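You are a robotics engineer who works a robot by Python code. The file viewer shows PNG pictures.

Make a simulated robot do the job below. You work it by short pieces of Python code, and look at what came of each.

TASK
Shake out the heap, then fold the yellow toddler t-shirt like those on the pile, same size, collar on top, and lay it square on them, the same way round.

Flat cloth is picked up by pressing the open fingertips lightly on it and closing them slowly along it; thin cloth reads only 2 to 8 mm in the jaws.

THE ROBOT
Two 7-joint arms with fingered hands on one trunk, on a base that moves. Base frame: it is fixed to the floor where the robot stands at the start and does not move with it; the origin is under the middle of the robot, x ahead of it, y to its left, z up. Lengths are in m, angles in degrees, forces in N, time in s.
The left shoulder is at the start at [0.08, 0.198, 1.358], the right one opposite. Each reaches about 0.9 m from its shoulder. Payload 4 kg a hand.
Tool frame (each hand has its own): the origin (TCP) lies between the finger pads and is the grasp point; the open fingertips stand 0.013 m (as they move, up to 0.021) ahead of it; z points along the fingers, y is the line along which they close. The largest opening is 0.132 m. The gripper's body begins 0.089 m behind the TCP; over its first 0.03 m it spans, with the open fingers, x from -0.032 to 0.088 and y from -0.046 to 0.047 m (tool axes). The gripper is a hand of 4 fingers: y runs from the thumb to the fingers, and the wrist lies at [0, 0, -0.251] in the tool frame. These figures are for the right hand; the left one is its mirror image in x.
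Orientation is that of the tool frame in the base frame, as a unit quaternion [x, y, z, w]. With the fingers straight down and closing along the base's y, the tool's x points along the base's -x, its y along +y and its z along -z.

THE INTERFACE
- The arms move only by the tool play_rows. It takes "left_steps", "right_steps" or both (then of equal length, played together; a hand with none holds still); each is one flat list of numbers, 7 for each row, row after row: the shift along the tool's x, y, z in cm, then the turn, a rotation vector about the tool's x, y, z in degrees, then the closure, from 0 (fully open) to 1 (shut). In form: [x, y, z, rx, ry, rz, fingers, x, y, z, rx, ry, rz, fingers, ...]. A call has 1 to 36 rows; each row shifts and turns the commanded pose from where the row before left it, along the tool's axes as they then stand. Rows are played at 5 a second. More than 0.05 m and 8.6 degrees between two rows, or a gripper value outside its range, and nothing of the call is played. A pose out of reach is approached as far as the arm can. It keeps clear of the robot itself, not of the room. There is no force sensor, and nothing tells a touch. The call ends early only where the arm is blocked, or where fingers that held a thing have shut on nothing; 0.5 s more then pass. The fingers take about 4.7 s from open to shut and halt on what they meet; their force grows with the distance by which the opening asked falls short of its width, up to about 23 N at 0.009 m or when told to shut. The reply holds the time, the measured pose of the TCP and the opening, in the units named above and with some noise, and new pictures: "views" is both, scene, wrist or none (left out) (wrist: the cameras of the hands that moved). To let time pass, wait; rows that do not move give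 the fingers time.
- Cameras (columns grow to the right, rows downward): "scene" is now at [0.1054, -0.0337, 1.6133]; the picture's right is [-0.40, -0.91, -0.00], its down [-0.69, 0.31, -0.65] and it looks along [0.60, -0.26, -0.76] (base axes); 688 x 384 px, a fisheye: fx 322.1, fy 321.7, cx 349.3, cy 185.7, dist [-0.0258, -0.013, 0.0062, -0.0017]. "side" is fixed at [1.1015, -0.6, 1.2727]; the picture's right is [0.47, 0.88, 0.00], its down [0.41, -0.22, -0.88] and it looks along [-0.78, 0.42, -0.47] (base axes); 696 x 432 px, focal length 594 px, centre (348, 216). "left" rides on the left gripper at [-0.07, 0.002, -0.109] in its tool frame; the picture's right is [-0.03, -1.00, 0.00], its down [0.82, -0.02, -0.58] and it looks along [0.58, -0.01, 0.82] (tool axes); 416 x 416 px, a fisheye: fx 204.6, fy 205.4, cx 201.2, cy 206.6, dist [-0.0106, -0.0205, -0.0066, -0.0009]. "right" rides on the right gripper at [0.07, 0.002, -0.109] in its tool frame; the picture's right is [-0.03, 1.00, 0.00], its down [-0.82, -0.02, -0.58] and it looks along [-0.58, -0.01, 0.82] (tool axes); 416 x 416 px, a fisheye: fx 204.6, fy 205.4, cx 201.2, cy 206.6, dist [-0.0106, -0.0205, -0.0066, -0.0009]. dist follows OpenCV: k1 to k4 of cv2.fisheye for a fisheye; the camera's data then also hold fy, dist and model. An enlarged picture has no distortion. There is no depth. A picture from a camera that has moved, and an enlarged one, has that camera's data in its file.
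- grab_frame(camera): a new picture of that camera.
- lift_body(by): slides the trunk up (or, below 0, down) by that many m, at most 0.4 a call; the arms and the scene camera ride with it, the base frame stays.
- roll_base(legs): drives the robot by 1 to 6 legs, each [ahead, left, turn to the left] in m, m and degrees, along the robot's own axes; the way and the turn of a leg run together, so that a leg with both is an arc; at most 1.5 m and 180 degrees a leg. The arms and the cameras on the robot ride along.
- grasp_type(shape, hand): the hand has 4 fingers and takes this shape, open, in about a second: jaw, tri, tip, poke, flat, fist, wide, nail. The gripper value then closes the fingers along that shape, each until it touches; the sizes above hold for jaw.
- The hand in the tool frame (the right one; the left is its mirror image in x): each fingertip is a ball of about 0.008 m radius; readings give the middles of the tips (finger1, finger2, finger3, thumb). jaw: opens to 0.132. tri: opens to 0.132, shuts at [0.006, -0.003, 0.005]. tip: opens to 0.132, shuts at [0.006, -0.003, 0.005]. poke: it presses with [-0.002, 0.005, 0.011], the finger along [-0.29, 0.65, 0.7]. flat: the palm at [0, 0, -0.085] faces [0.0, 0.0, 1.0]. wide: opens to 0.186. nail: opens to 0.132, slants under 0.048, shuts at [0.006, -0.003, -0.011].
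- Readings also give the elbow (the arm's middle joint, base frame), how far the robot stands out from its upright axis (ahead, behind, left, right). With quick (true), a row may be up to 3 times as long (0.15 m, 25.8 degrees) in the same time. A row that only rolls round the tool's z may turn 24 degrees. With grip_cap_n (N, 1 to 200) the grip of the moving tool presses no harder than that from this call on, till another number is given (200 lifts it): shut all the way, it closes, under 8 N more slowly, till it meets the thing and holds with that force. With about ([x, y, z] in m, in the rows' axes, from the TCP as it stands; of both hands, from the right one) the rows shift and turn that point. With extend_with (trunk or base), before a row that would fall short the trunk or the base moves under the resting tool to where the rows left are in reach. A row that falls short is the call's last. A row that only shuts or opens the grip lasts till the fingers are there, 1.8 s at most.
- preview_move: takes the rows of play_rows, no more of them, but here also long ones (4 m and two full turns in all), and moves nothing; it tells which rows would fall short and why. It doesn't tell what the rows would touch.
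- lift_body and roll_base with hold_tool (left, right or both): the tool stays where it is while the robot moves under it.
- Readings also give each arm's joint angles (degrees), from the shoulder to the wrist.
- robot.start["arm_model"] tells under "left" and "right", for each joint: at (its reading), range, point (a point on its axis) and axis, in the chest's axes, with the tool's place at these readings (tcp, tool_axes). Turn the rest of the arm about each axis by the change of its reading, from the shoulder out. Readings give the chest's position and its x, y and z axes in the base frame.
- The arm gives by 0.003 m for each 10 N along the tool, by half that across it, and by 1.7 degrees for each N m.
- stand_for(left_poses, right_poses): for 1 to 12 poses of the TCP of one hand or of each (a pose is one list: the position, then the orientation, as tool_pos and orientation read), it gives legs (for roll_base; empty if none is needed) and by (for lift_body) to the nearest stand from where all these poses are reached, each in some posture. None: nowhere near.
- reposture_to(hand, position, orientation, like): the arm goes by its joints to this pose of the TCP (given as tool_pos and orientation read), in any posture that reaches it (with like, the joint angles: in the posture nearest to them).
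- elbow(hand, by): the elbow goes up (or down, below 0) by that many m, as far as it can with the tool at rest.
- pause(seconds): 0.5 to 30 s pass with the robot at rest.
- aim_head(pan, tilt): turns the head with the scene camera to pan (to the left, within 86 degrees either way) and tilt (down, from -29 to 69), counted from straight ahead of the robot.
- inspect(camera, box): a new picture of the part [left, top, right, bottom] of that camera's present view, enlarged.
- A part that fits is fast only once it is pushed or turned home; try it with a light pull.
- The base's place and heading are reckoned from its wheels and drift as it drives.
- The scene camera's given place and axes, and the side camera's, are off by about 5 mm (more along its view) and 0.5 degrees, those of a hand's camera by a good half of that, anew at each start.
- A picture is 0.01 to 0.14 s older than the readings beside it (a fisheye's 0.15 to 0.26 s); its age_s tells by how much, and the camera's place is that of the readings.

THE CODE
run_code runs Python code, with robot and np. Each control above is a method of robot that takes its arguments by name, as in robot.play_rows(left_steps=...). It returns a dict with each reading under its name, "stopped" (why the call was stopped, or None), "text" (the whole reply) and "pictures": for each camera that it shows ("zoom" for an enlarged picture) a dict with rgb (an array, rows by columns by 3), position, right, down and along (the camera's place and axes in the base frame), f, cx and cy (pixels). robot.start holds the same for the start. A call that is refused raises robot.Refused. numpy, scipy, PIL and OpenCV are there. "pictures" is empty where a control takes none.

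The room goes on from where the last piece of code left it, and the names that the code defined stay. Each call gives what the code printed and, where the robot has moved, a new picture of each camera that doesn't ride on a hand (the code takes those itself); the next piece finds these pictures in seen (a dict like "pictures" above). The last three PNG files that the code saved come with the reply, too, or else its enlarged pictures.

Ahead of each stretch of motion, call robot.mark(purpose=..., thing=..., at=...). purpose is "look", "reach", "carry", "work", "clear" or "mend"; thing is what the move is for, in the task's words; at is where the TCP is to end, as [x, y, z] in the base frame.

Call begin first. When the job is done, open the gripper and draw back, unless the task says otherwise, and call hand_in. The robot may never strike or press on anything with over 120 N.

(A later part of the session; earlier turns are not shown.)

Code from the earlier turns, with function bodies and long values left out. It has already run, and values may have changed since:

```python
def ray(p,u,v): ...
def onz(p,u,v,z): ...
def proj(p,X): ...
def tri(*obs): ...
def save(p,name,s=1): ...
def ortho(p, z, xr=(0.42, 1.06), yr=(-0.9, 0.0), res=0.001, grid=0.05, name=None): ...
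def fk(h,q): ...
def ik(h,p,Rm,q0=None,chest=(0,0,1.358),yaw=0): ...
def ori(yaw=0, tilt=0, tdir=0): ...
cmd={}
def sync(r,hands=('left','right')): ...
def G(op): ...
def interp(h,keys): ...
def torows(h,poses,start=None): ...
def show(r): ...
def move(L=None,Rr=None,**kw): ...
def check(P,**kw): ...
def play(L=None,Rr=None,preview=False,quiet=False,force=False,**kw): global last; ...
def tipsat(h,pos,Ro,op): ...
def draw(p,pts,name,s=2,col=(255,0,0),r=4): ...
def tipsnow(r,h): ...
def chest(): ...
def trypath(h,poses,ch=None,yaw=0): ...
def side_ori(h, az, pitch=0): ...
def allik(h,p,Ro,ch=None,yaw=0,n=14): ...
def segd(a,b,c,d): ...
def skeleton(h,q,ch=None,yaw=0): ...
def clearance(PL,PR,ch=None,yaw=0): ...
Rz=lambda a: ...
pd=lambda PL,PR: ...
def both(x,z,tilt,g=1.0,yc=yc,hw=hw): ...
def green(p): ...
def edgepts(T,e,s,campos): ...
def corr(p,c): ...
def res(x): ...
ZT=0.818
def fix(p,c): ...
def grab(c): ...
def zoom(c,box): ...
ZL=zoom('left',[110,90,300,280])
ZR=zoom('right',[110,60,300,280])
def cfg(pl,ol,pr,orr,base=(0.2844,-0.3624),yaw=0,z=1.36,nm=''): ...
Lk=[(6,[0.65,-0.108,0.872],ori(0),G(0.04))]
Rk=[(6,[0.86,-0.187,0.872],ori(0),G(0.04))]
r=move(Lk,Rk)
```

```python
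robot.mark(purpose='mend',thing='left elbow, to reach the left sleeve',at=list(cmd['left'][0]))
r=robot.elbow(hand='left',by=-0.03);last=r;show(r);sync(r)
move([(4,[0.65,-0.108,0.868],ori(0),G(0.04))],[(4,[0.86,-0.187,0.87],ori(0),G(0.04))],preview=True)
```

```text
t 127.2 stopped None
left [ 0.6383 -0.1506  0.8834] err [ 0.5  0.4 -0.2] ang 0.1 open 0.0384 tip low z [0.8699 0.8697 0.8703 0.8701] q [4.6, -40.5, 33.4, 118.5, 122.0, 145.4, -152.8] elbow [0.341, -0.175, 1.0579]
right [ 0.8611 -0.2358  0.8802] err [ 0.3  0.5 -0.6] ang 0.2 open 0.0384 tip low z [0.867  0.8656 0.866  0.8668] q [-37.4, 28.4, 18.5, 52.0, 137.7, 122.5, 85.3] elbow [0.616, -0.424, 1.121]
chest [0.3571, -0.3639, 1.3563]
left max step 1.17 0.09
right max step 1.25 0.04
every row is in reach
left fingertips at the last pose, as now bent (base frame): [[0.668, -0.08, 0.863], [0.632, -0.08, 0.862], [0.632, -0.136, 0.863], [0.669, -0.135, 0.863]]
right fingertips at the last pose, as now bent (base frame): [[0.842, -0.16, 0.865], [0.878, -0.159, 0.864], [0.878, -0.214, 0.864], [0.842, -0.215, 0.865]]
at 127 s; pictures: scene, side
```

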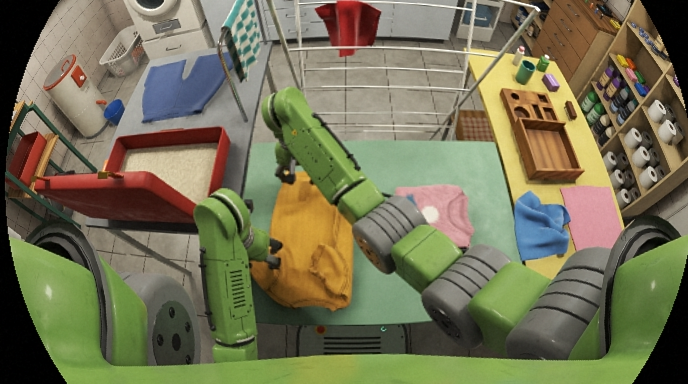

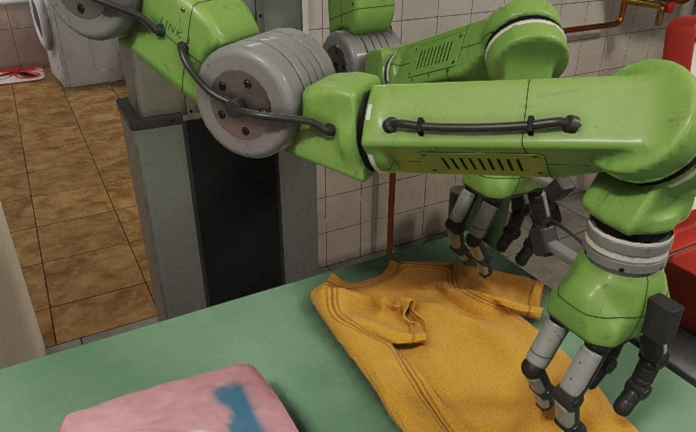

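```python
robot.mark(purpose='reach',thing='left sleeve and left hem corner of the yellow t-shirt',at=[0.653,-0.10,0.831])
r=move([(6,[0.652,-0.108,0.864],ori(0),G(0.04))],[(6,[0.86,-0.187,0.868],ori(0),G(0.04))])
ZL=zoom('left',[100,70,310,280]);ZR=zoom('right',[100,50,310,280])
ortho(ZL,ZT+0.008,xr=(0.53,0.75),yr=(-0.24,-0.02),res=0.00025,grid=0.01,name='a.png')
ortho(ZR,ZT+0.008,xr=(0.73,0.95),yr=(-0.32,-0.10),res=0.00025,grid=0.01,name='b.png')
draw(ZR,tipsat('right',[0.86,-0.183,0.829],ori(0),0.04),'c.png')
```

```text
t 129.4 stopped None
left [ 0.6516 -0.1078  0.8638] err [-0.4  0.2 -0.2] ang 0.3 open 0.0384 tip low z [0.8503 0.8501 0.8507 0.8505] q [15.2, -35.0, 29.7, 114.6, 125.2, 141.1, -160.2] elbow [0.362, -0.187, 1.049]
right [ 0.8593 -0.1869  0.8685] err [-0.7  0.1  0.5] ang 0.2 open 0.0384 tip low z [0.8553 0.8539 0.8543 0.8551] q [-41.5, 38.9, 11.6, 41.2, 143.6, 111.8, 95.2] elbow [0.628, -0.392, 1.148]
chest [0.3571, -0.3636, 1.357]
at 129 s; pictures: scene, side, a.png, b.png, c.png
```

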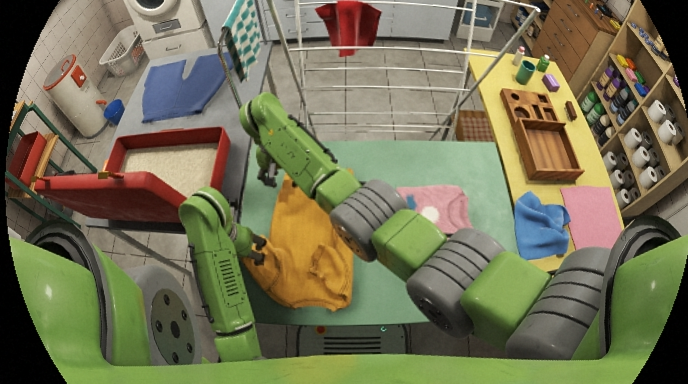

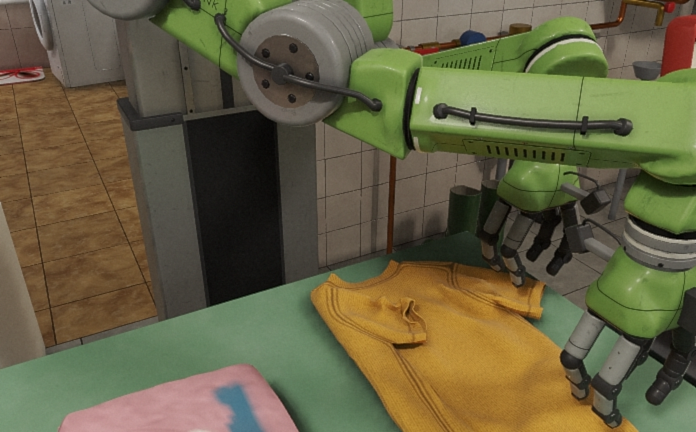

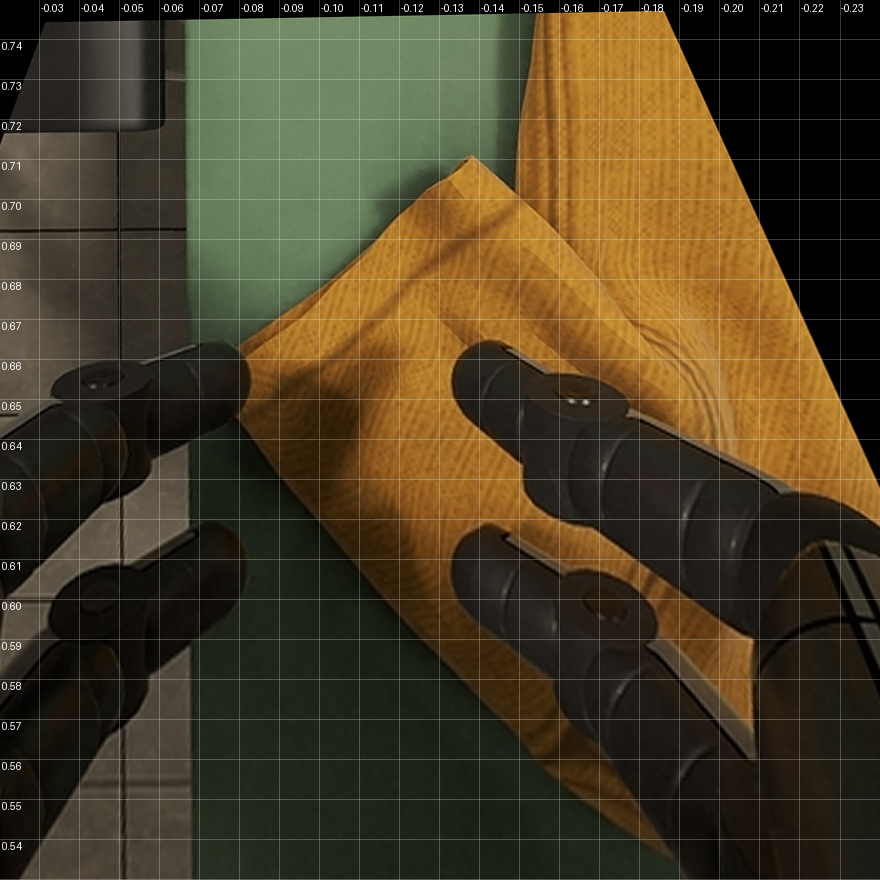

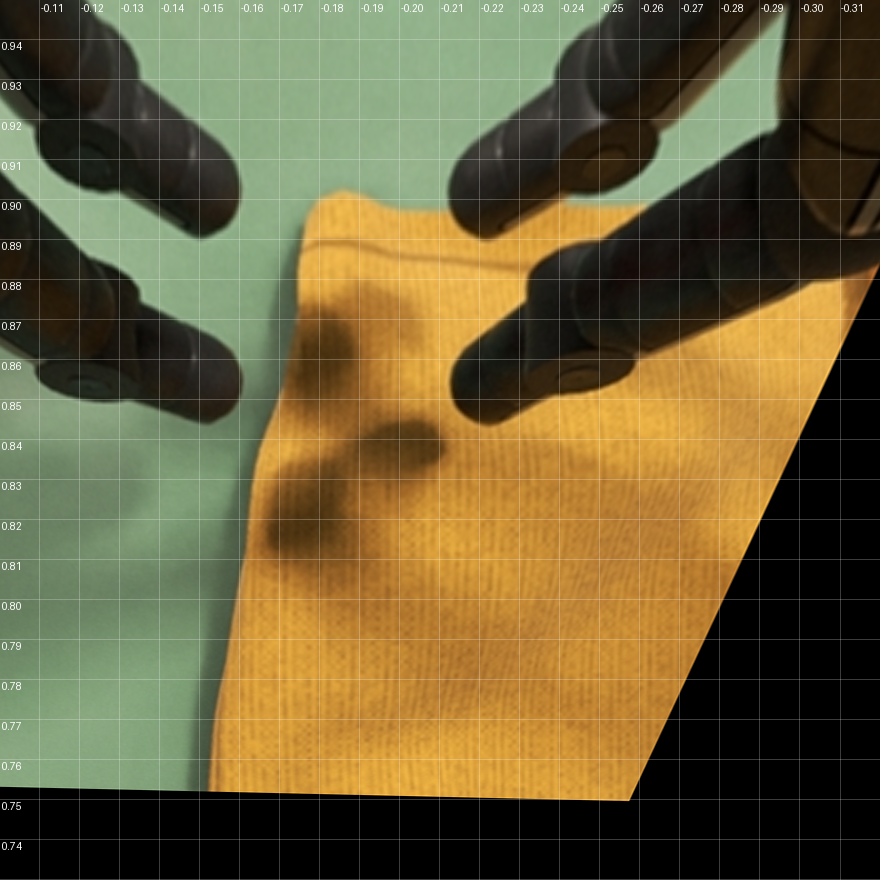

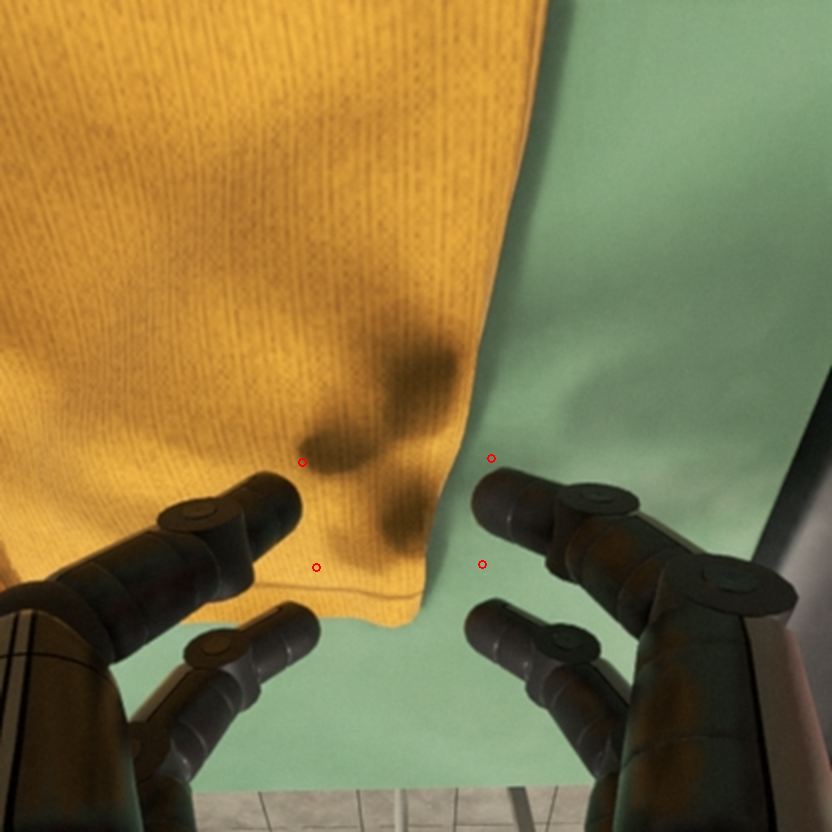

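```python
r=move([(3,[0.654,-0.099,0.841],ori(0,3,-90)),(5,[0.654,-0.099,0.832])],[(3,[0.862,-0.177,0.842],ori(0,4,-90)),(5,[0.862,-0.177,0.8315])])
robot.mark(purpose='work',thing='pinch the left sleeve and hem of the yellow t-shirt',at=[0.654,-0.112,0.831])
r=move([(2,[0.654,-0.102,0.8325],None,G(0.03)),(9,[0.654,-0.112,0.8315],ori(0,1,-90),1.0),(10,None,None,1.0)],[(2,[0.862,-0.180,0.832],None,G(0.03)),(9,[0.862,-0.191,0.8315],ori(0,2,-90),1.0),(10,None,None,1.0)])
print(r['left_fingertips'],r['right_fingertips'])
ZL=zoom('left',[100,70,310,280]);ZR=zoom('right',[100,50,310,280]);save(ZL,'a.png',2);save(ZR,'b.png',2)
Z=zoom('scene',[230,140,430,330])
ortho(Z,ZT+0.008,xr=(0.47,0.97),yr=(-0.53,-0.03),res=0.0005,grid=0.02,name='c.png');
```

```text
t 130.7 stopped None
left [ 0.6542 -0.0981  0.8352] err [0.2 0.9 3.2] ang 0.3 open 0.0386 tip low z [0.821  0.8206 0.8233 0.8233] q [20.2, -31.5, 24.9, 111.4, 133.1, 133.8, -159.1] elbow [0.368, -0.192, 1.043]
right [ 0.8626 -0.1754  0.8362] err [0.6 1.6 4.7] ang 0.6 open 0.039 tip low z [0.8212 0.8217 0.8239 0.8247] q [-43.3, 58.8, -5.9, 22.8, 149.3, 93.1, 106.3] elbow [0.653, -0.357, 1.198]
chest [0.3551, -0.3643, 1.3574]
t 133.3 stopped None
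left [ 0.6542 -0.1111  0.833 ] err [0.2 0.9 1.5] ang 0.4 open 0.0108 tip low z [0.8242 0.8229 0.8229 0.8233] q [15.5, -32.3, 23.6, 113.1, 133.2, 131.5, -153.2] elbow [0.358, -0.189, 1.044]
right [ 0.8626 -0.1891  0.8355] err [0.6 1.9 4. ] ang 0.3 open 0.0101 tip low z [0.8251 0.8242 0.8255 0.825 ] q [-41.8, 47.0, 2.7, 33.0, 147.0, 101.4, 100.8] elbow [0.64, -0.38, 1.162]
chest [0.3561, -0.3635, 1.357]
[[-0.0186, 0.0064, 0.0008], [0.0177, 0.008, 0.0018], [0.0175, -0.0077, 0.0021], [-0.0188, -0.0079, 0.002]] [[0.0188, 0.0066, 0.0021], [-0.019, 0.0078, 0.003], [-0.0179, -0.0071, 0.0023], [0.0189, -0.0091, 0.0028]]
at 134 s; pictures: scene, side, a.png, b.png, c.png
```

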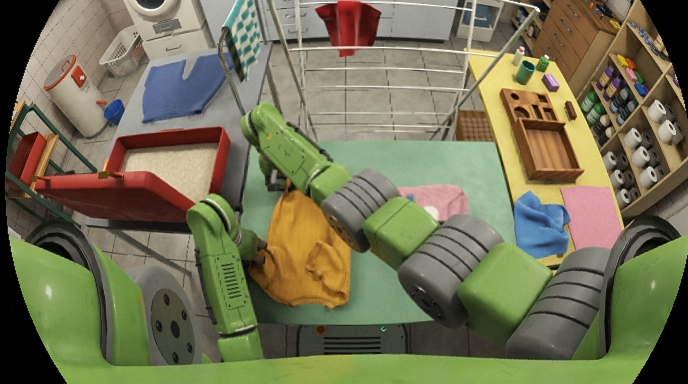

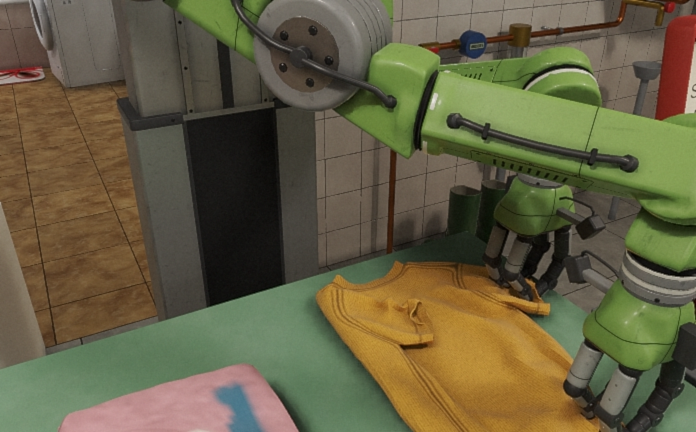

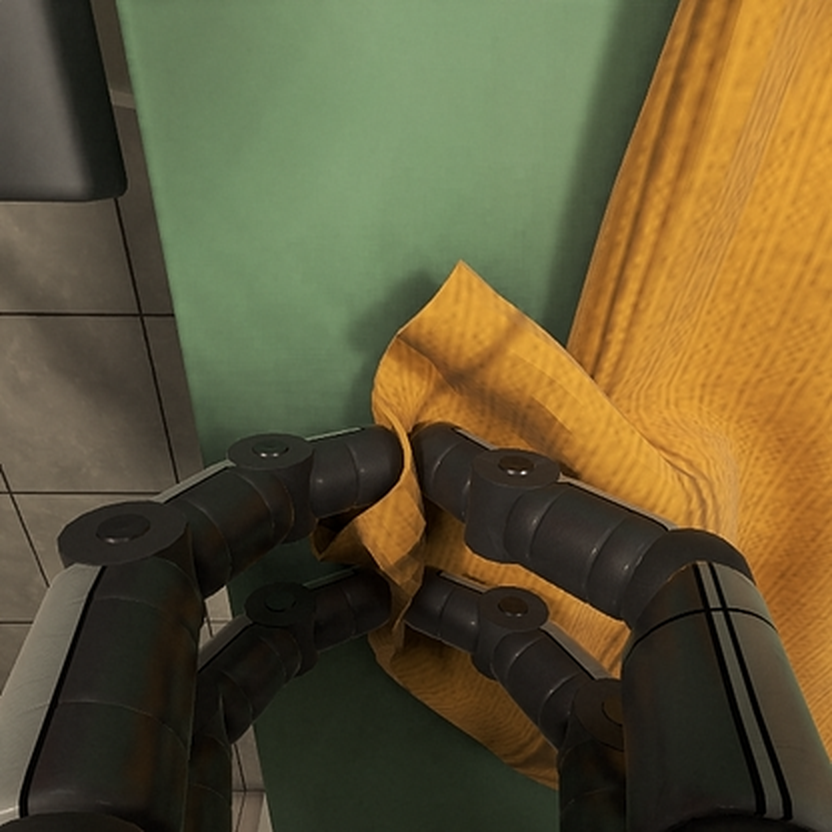

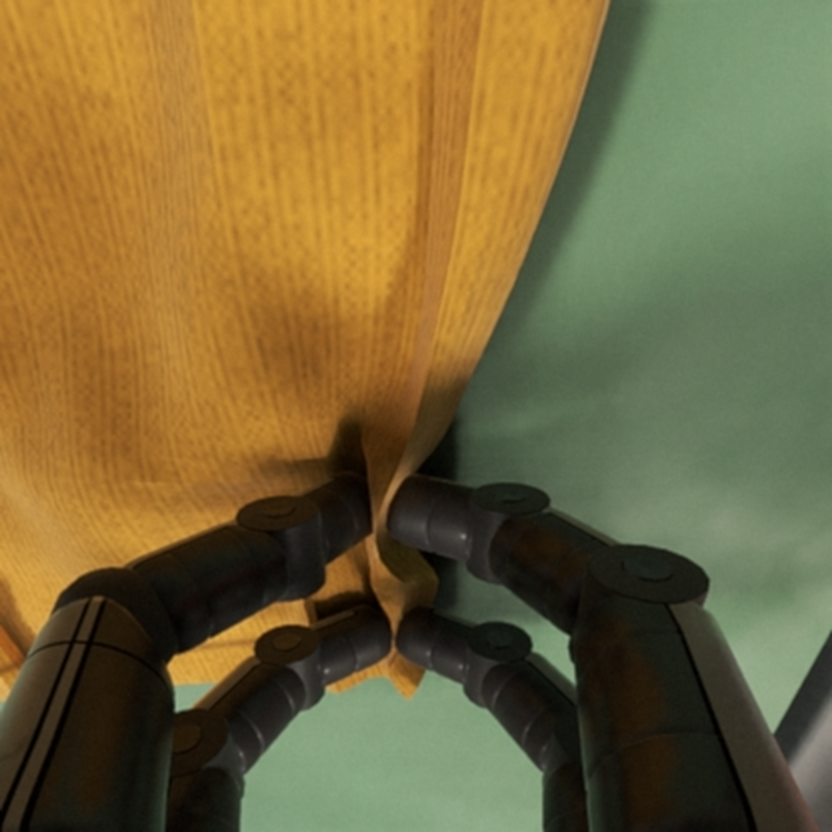

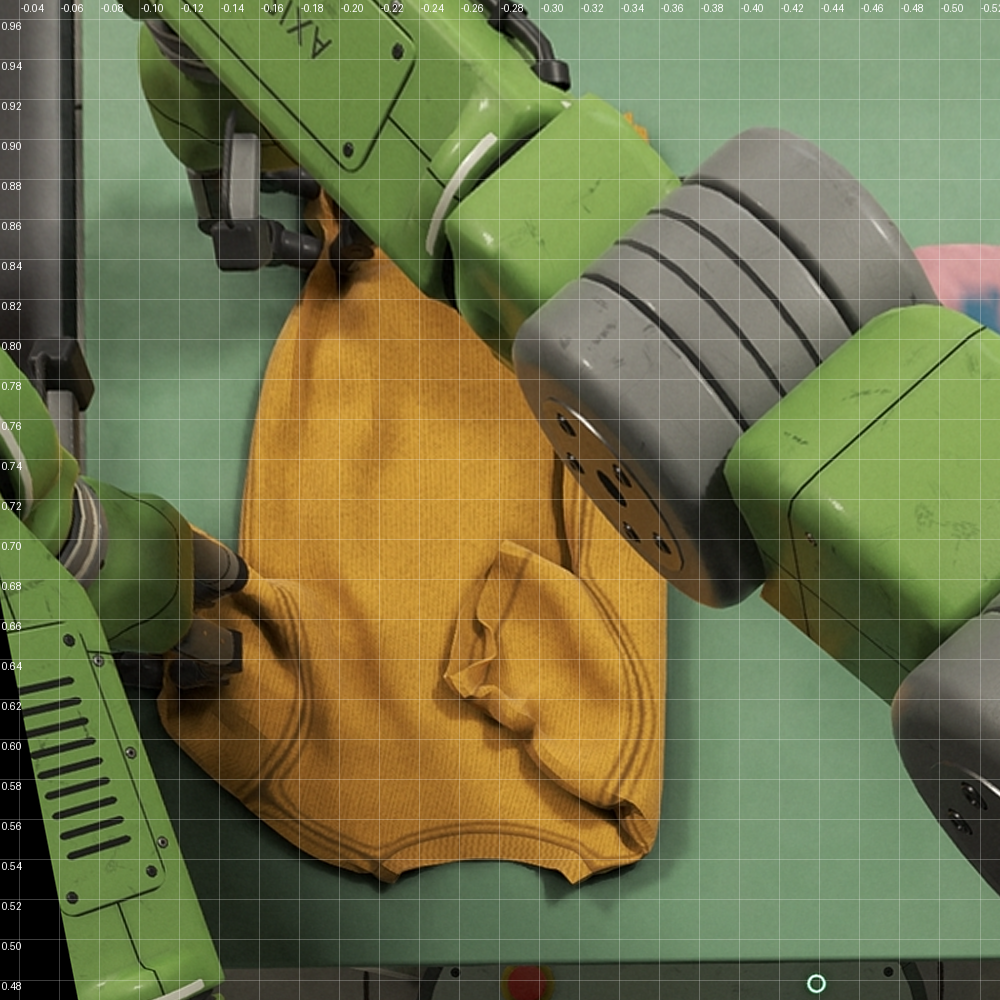

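```python
robot.mark(purpose='work',thing='fold the left side of the yellow t-shirt in',at=[0.641,-0.274,0.855])
Lk=[(3,[0.653,-0.128,0.858],ori(0,2,-40)),(7,[0.648,-0.18,0.884],ori(0,7,-30)),(11,[0.643,-0.235,0.88],ori(0,12,-30)),(15,[0.641,-0.266,0.86],ori(0,15,-30))]
Rk=[(3,[0.862,-0.193,0.843],ori(0,1,-90)),(8,[0.862,-0.21,0.855],ori(0)),(12,[0.862,-0.232,0.853]),(15,[0.862,-0.243,0.846])]
clearance(interp('left',Lk),interp('right',Rk))
r=move(Lk,Rk)
Z=zoom('scene',[230,140,430,330])
ortho(Z,ZT+0.008,xr=(0.47,0.97),yr=(-0.53,-0.03),res=0.0005,grid=0.02,name='a.png')
Lx=grab('left');Rx=grab('right')
ortho(Lx,ZT+0.008,xr=(0.47,0.80),yr=(-0.43,-0.10),res=0.0004,grid=0.02,name='b.png')
ortho(Rx,ZT+0.008,xr=(0.70,0.97),yr=(-0.43,-0.10),res=0.0004,grid=0.02,name='c.png');
```

```text
ik err 0.0 0.0 q [ -25.  -37.   13.  130.  146.  110. -101.] [-37.  29.  15.  49. 142. 114.  89.] clear [0.05 0.05 0.05 0.05 0.05 0.05 0.05 0.05 0.05 0.05 0.05 0.06 0.05 0.05
 0.05]
t 138.8 stopped None
left [ 0.6408 -0.2661  0.8598] err [-0.2 -0.1 -0.2] ang 0.2 open 0.0105 tip low z [0.8543 0.845  0.8469 0.8544] q [-24.2, -38.0, 13.2, 130.1, 146.0, 110.1, -101.2] elbow [0.306, -0.11, 1.057]
right [ 0.8618 -0.2427  0.8473] err [-0.2  0.3  1.3] ang 0.3 open 0.0099 tip low z [0.8376 0.8361 0.8371 0.8365] q [-36.9, 28.9, 15.5, 49.3, 141.9, 114.8, 89.1] elbow [0.615, -0.428, 1.115]
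chest [0.3568, -0.3638, 1.357]
at 140 s; pictures: scene, side, a.png, b.png, c.png
```

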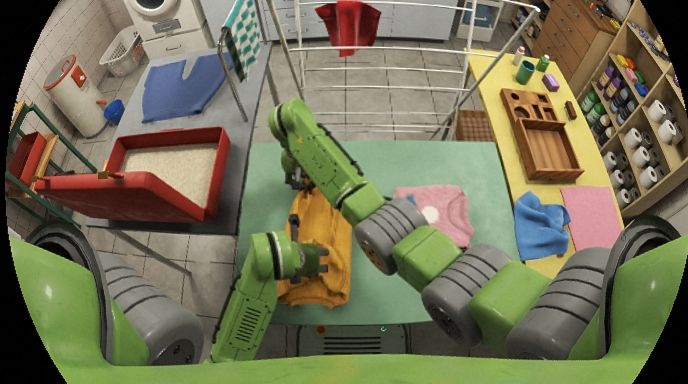

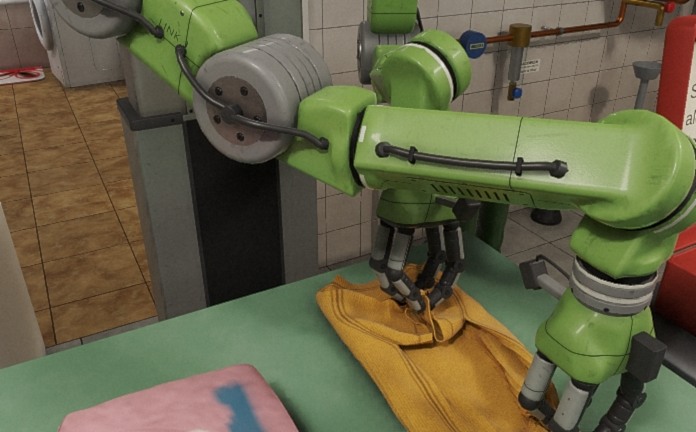

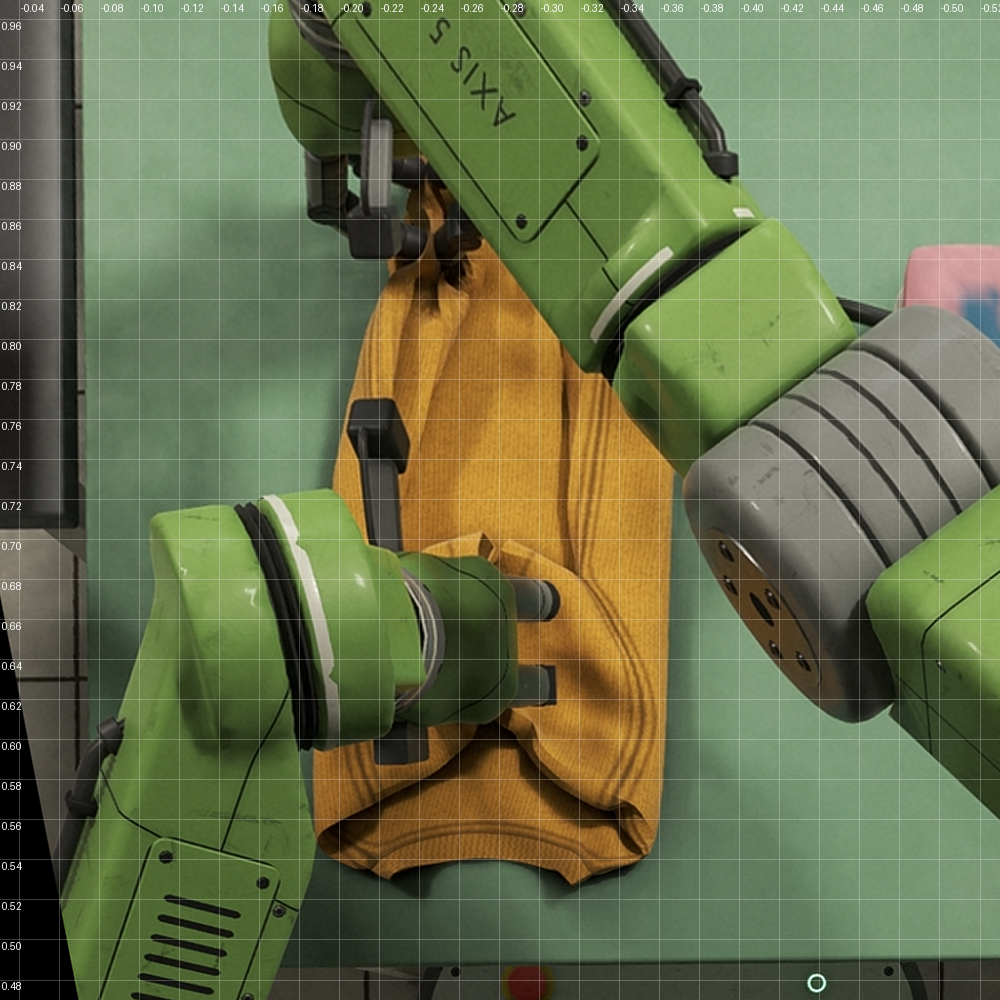

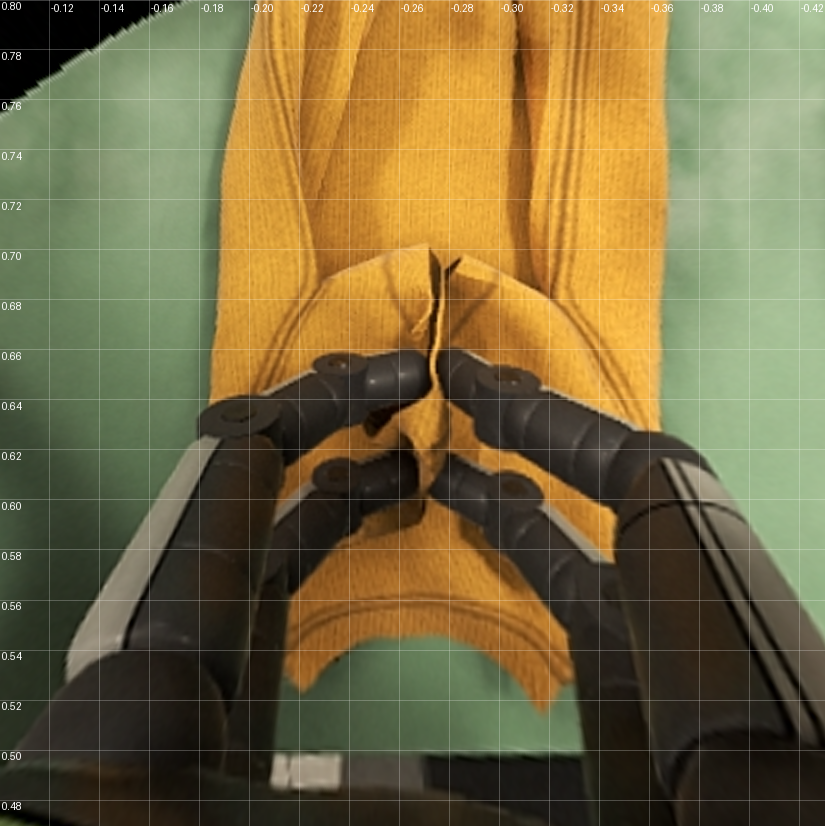

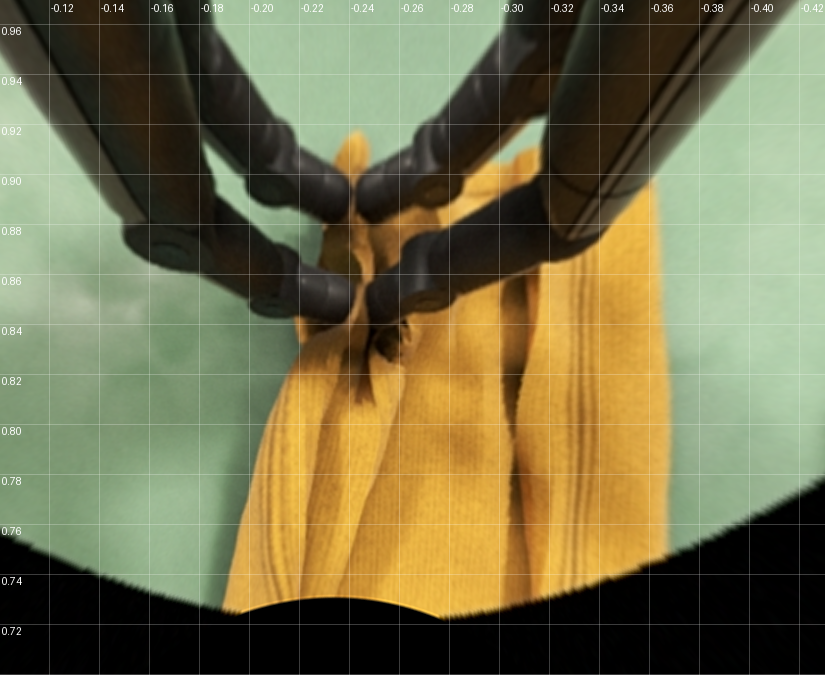

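```python
Lk=[(3,[0.641,-0.277,0.854],None,1.0),(8,[0.641,-0.29,0.856],None,G(0.03)),(11,[0.64,-0.303,0.872],None,G(0.036)),(14,[0.632,-0.295,0.90],ori(8,12,-30),G(0.04))]
Rk=[(3,[0.862,-0.235,0.841],None,1.0),(8,[0.862,-0.25,0.845],None,G(0.028)),(11,[0.862,-0.265,0.858],None,G(0.032)),(14,[0.86,-0.29,0.895],ori(8),G(0.04))]
clearance(interp('left',Lk),interp('right',Rk))
robot.mark(purpose='clear',thing='let go of the left flap of the yellow t-shirt',at=[0.632,-0.295,0.90])
r=move(Lk,Rk)
Lx=grab('left');Rx=grab('right')
ortho(Lx,ZT+0.008,xr=(0.47,0.85),yr=(-0.43,-0.10),res=0.0004,grid=0.02,name='b.png')
ortho(Rx,ZT+0.008,xr=(0.66,0.97),yr=(-0.43,-0.10),res=0.0004,grid=0.02,name='c.png');
```

```text
ik err 0.0 0.0 q [-34. -36.  21. 130. 133. 129. -94.] [-32.  18.  29.  57. 133. 130.  67.] clear [0.05 0.04 0.04 0.04 0.04 0.04 0.04 0.04 0.04 0.03 0.03 0.03 0.04 0.04]
t 143.2 stopped None
left [ 0.632  -0.2953  0.899 ] err [ 0.  -0.3 -1. ] ang 0.3 open 0.0396 tip low z [0.8856 0.8791 0.8869 0.8931] q [-34.2, -36.5, 20.6, 130.5, 133.2, 128.3, -94.2] elbow [0.343, -0.105, 1.051]
right [ 0.8598 -0.2899  0.8964] err [-0.2  0.1  1.4] ang 0.5 open 0.0398 tip low z [0.8841 0.8837 0.8834 0.8834] q [-32.5, 17.8, 28.9, 57.6, 132.6, 131.1, 67.2] elbow [0.602, -0.456, 1.108]
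chest [0.3564, -0.3643, 1.357]
at 143 s; pictures: scene, side, b.png, c.png
```

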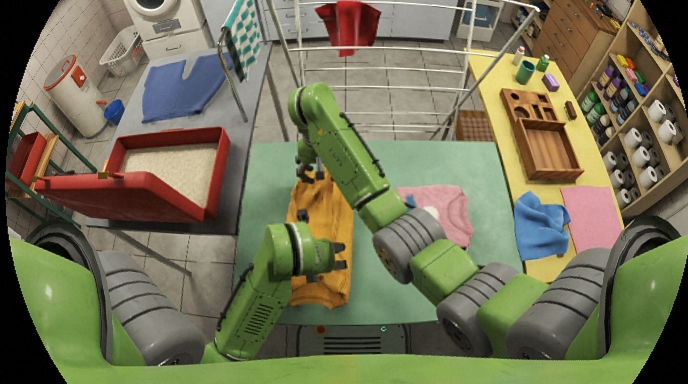

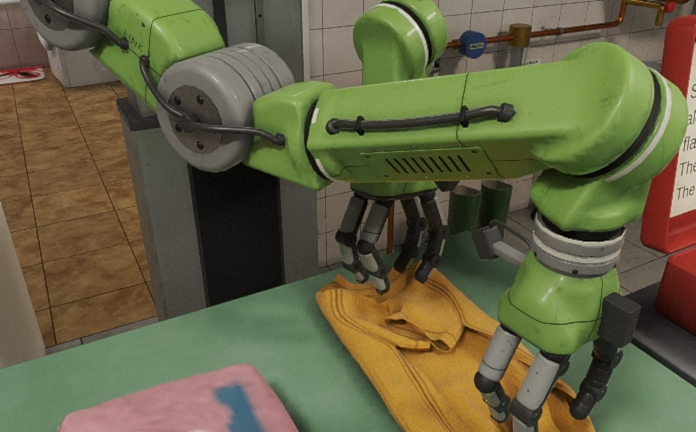

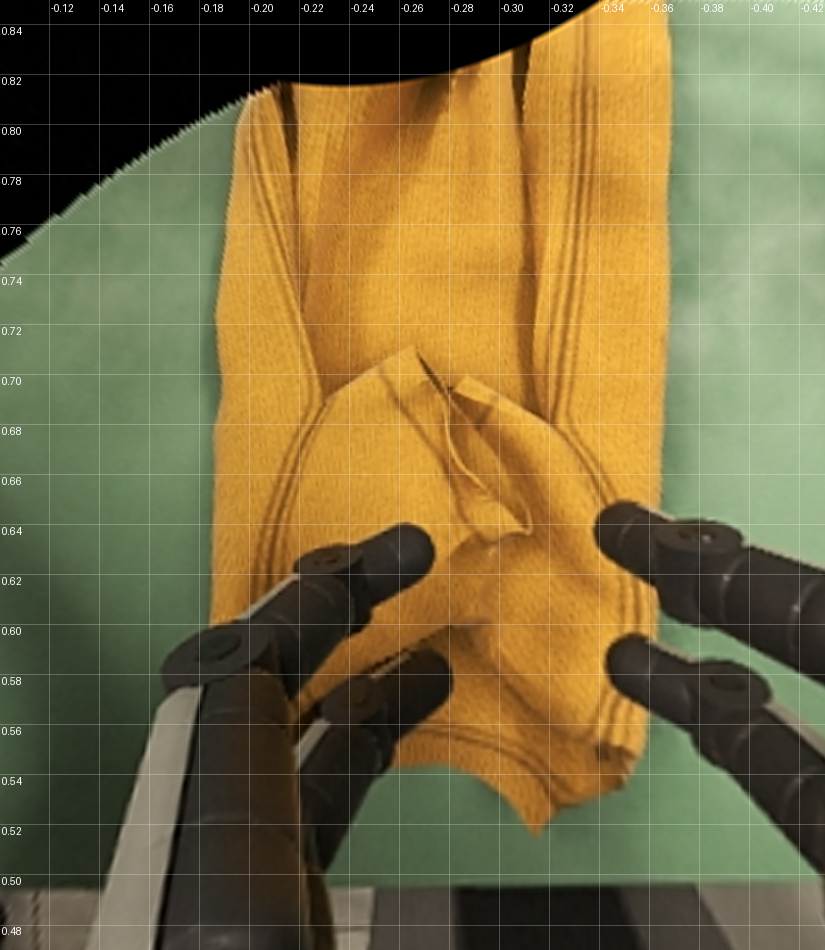

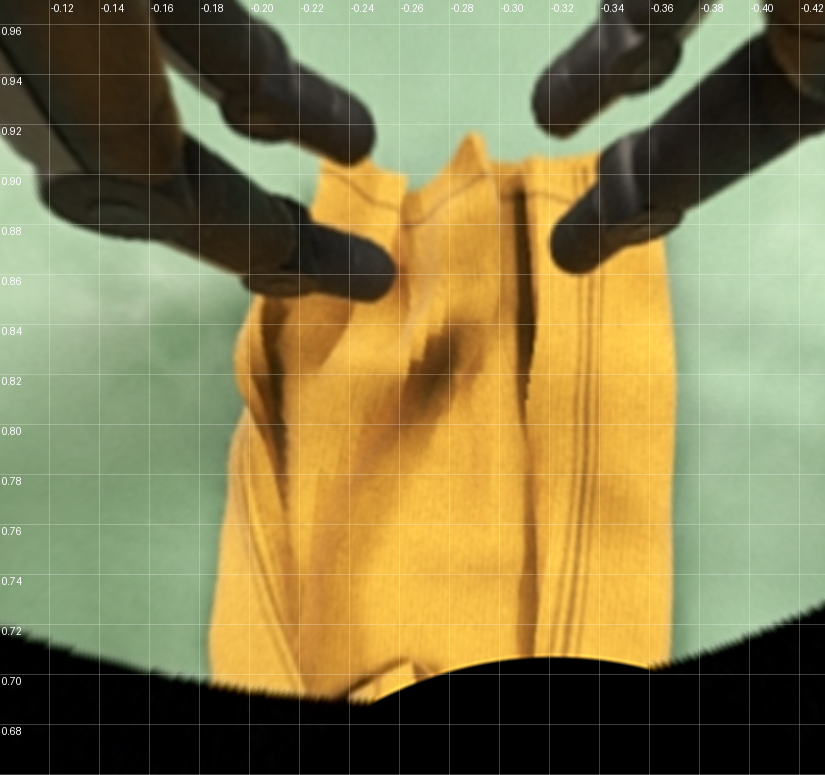

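```python
save(zoom('right',[170,20,330,220]),'a.png',2)
save(zoom('side',[400,280,660,432]),'b.png',1.5)
save(zoom('scene',[275,160,365,250]),'c.png',1.3)
```

```text
at 143 s; pictures: a.png, b.png, c.png
```

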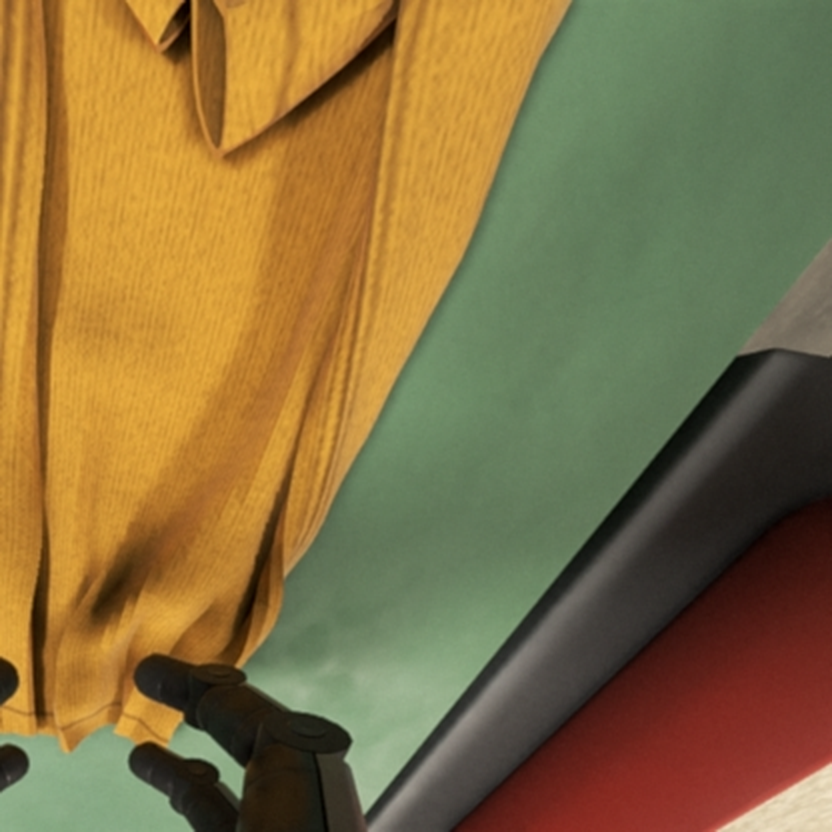

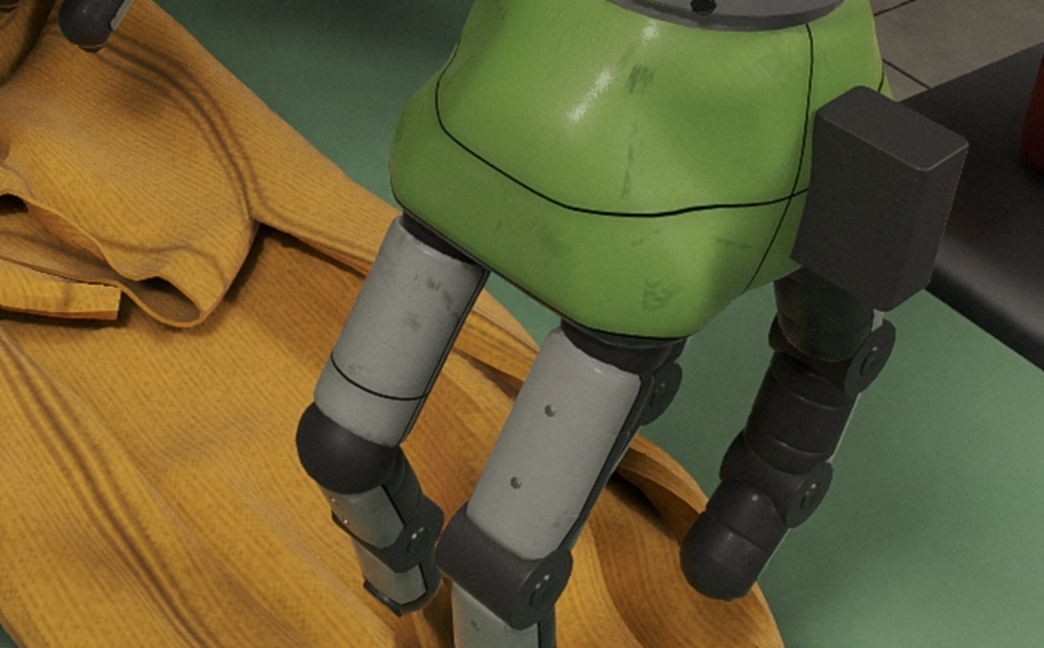

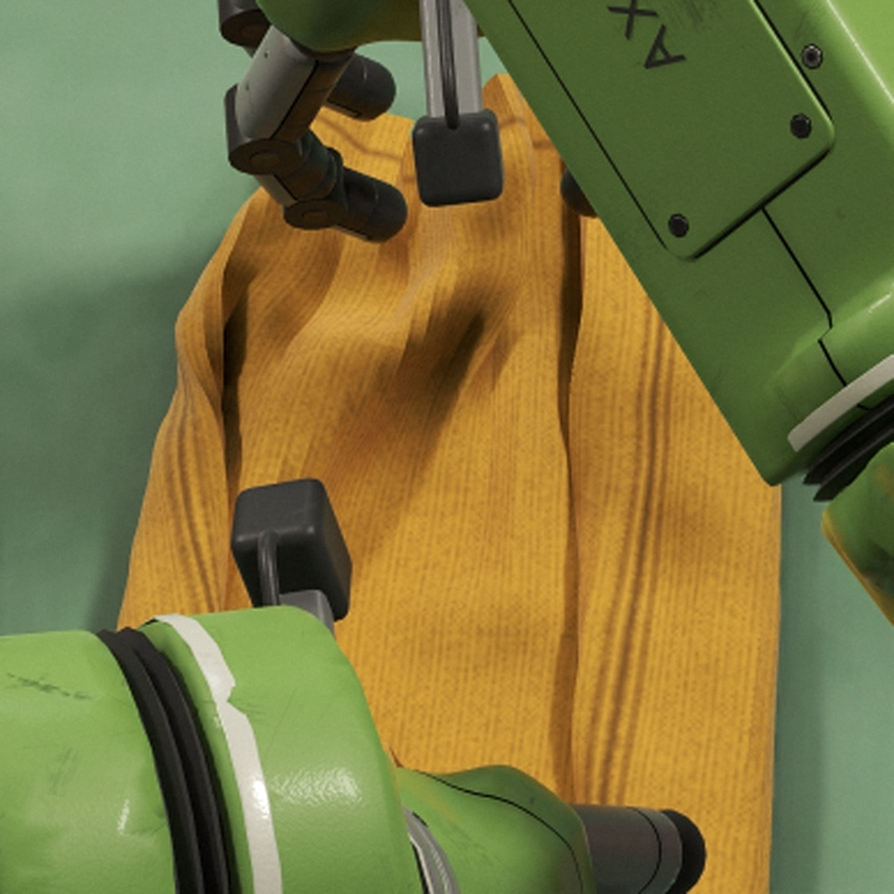

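```python
robot.mark(purpose='mend',thing='bunched left hem of the yellow t-shirt',at=[0.825,-0.205,0.838])
Rk=[(4,[0.83,-0.39,0.915],ori(28)),(13,[0.62,-0.44,0.925],ori(85,6,90),G(0.04))]
Lk=[(4,[0.655,-0.24,0.905],ori(6,8,-30)),(13,[0.825,-0.205,0.885],ori(0),G(0.034))]
clearance(interp('left',Lk),interp('right',Rk))
r=move(Lk,Rk)
ZL=zoom('left',[100,60,310,270]);save(ZL,'a.png',2)
Z=zoom('scene',[270,155,370,255]);save(Z,'b.png',1.3)
ZS=zoom('side',[430,290,696,432]);save(ZS,'c.png',1.5)
```

```text
ik err 0.0 0.0 q [  -6.   -6.   34.   83.  122.  145. -142.] [-27. -57.  62. 105. 134. 137. -18.] clear [0.07 0.09 0.11 0.12 0.12 0.12 0.12 0.11 0.12 0.13 0.14 0.15 0.15]
t 146.8 stopped None
left [ 0.8256 -0.206   0.8851] err [ 0.6 -1.   0.1] ang 0.3 open 0.0345 tip low z [0.8716 0.8719 0.872  0.8715] q [-5.6, -6.6, 35.4, 82.3, 122.9, 144.3, -141.4] elbow [0.528, -0.177, 1.061]
right [ 0.62   -0.4396  0.9243] err [ 0.   0.4 -0.7] ang 0.1 open 0.0398 tip low z [0.9102 0.9136 0.9131 0.9092] q [-27.7, -55.9, 60.2, 106.8, 132.8, 138.4, -17.9] elbow [0.355, -0.605, 1.098]
chest [0.3566, -0.3654, 1.357]
at 147 s; pictures: scene, side, a.png, b.png, c.png
```

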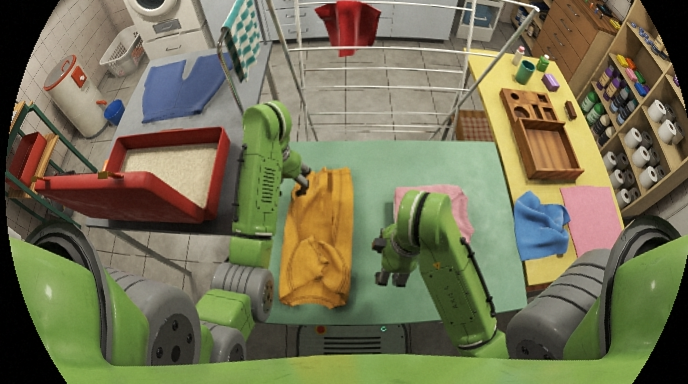

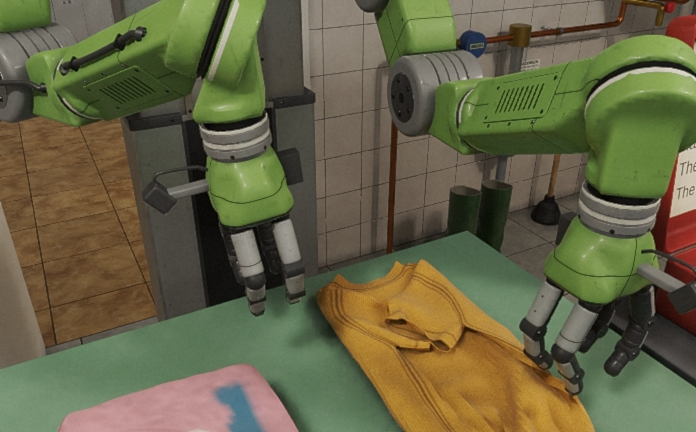

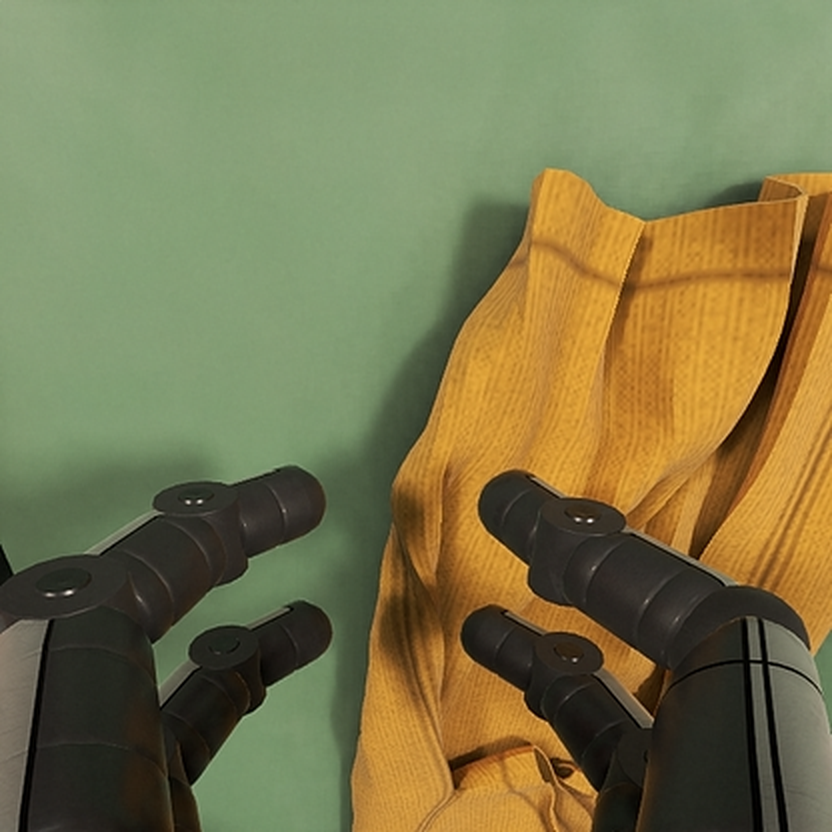

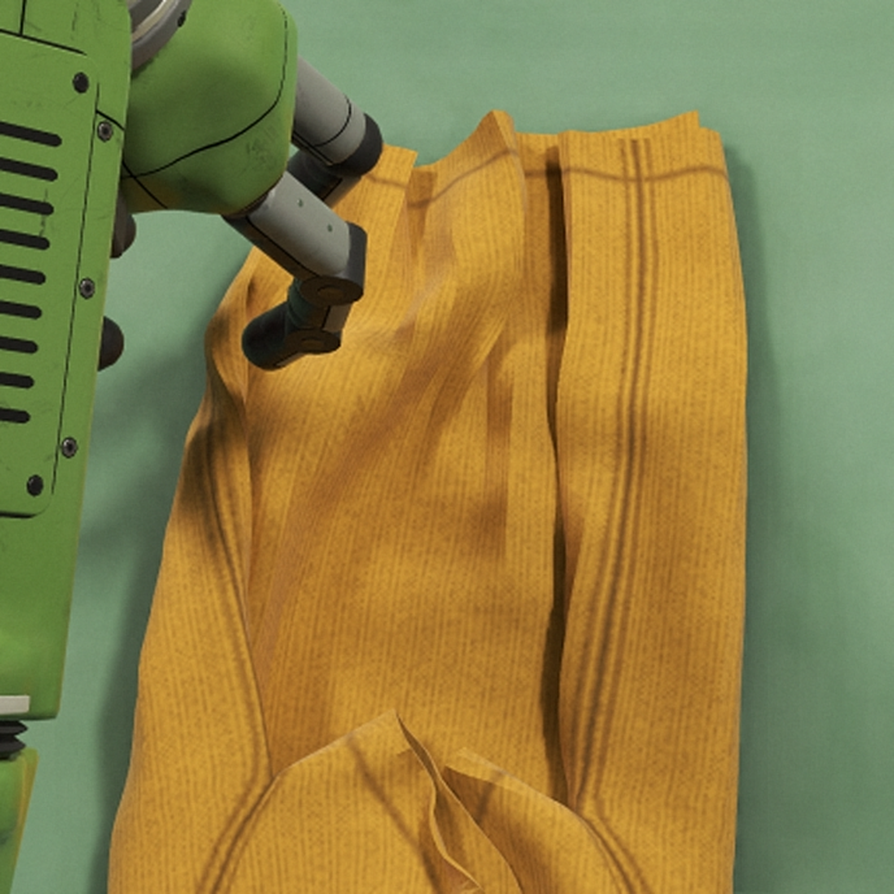

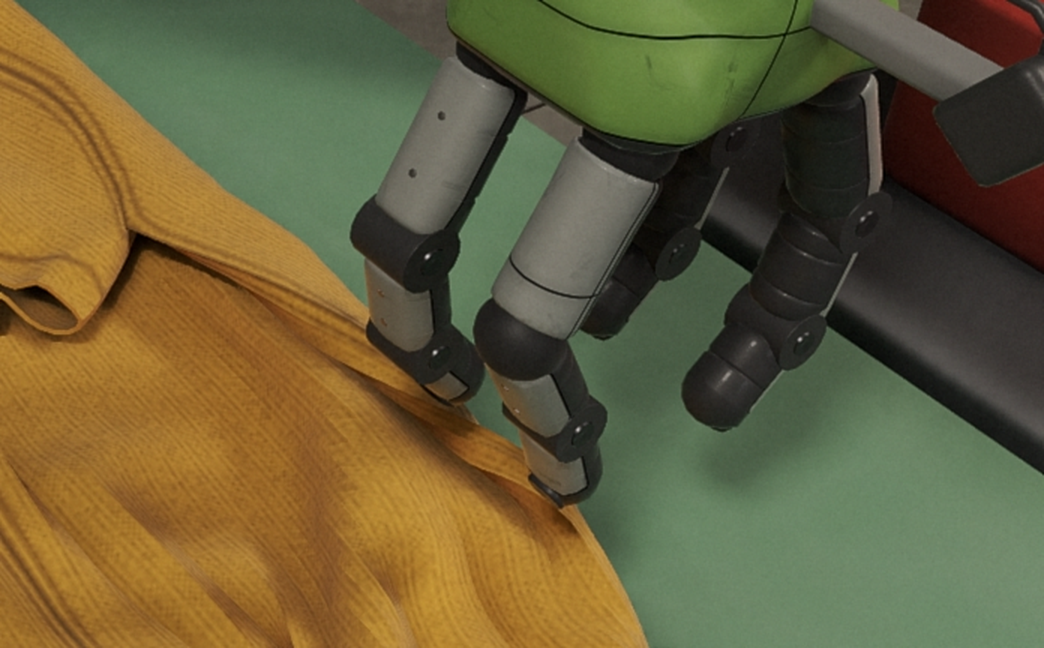

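```python
print('hem ridge',tri((ZL,550/2,172/2),(grab('right'),0,0))[0] if False else '')
print('mid ridge tip',tri((ZL,803/2,197/2),(Z,497/1.3,111/1.3)))
print('fin',tri((ZL,393/2,487/2),(Z,207/1.3,330/1.3)))
print('step',tri((ZL,645/2,221/2),(Z,417/1.3,152/1.3)))
ortho(ZL,0.832,xr=(0.72,0.94),yr=(-0.35,-0.13),res=0.00025,grid=0.01,name='a.png')
Z=zoom('scene',[250,150,380,330])
ortho(Z,0.83,xr=(0.49,0.94),yr=(-0.45,-0.12),res=0.0005,grid=0.02,name='b.png');
```

```text
hem ridge 
mid ridge tip (array([ 0.9018, -0.2944,  0.8413]), [0.0002718232201363638, 0.00027182322013637476])
fin (array([ 0.8284, -0.2061,  0.8347]), [0.002228662805305666, 0.0022286628053056496])
step (array([ 0.897 , -0.2673,  0.8232]), [0.00043169704723294746, 0.0004316970472328078])
at 147 s; pictures: a.png, b.png
```

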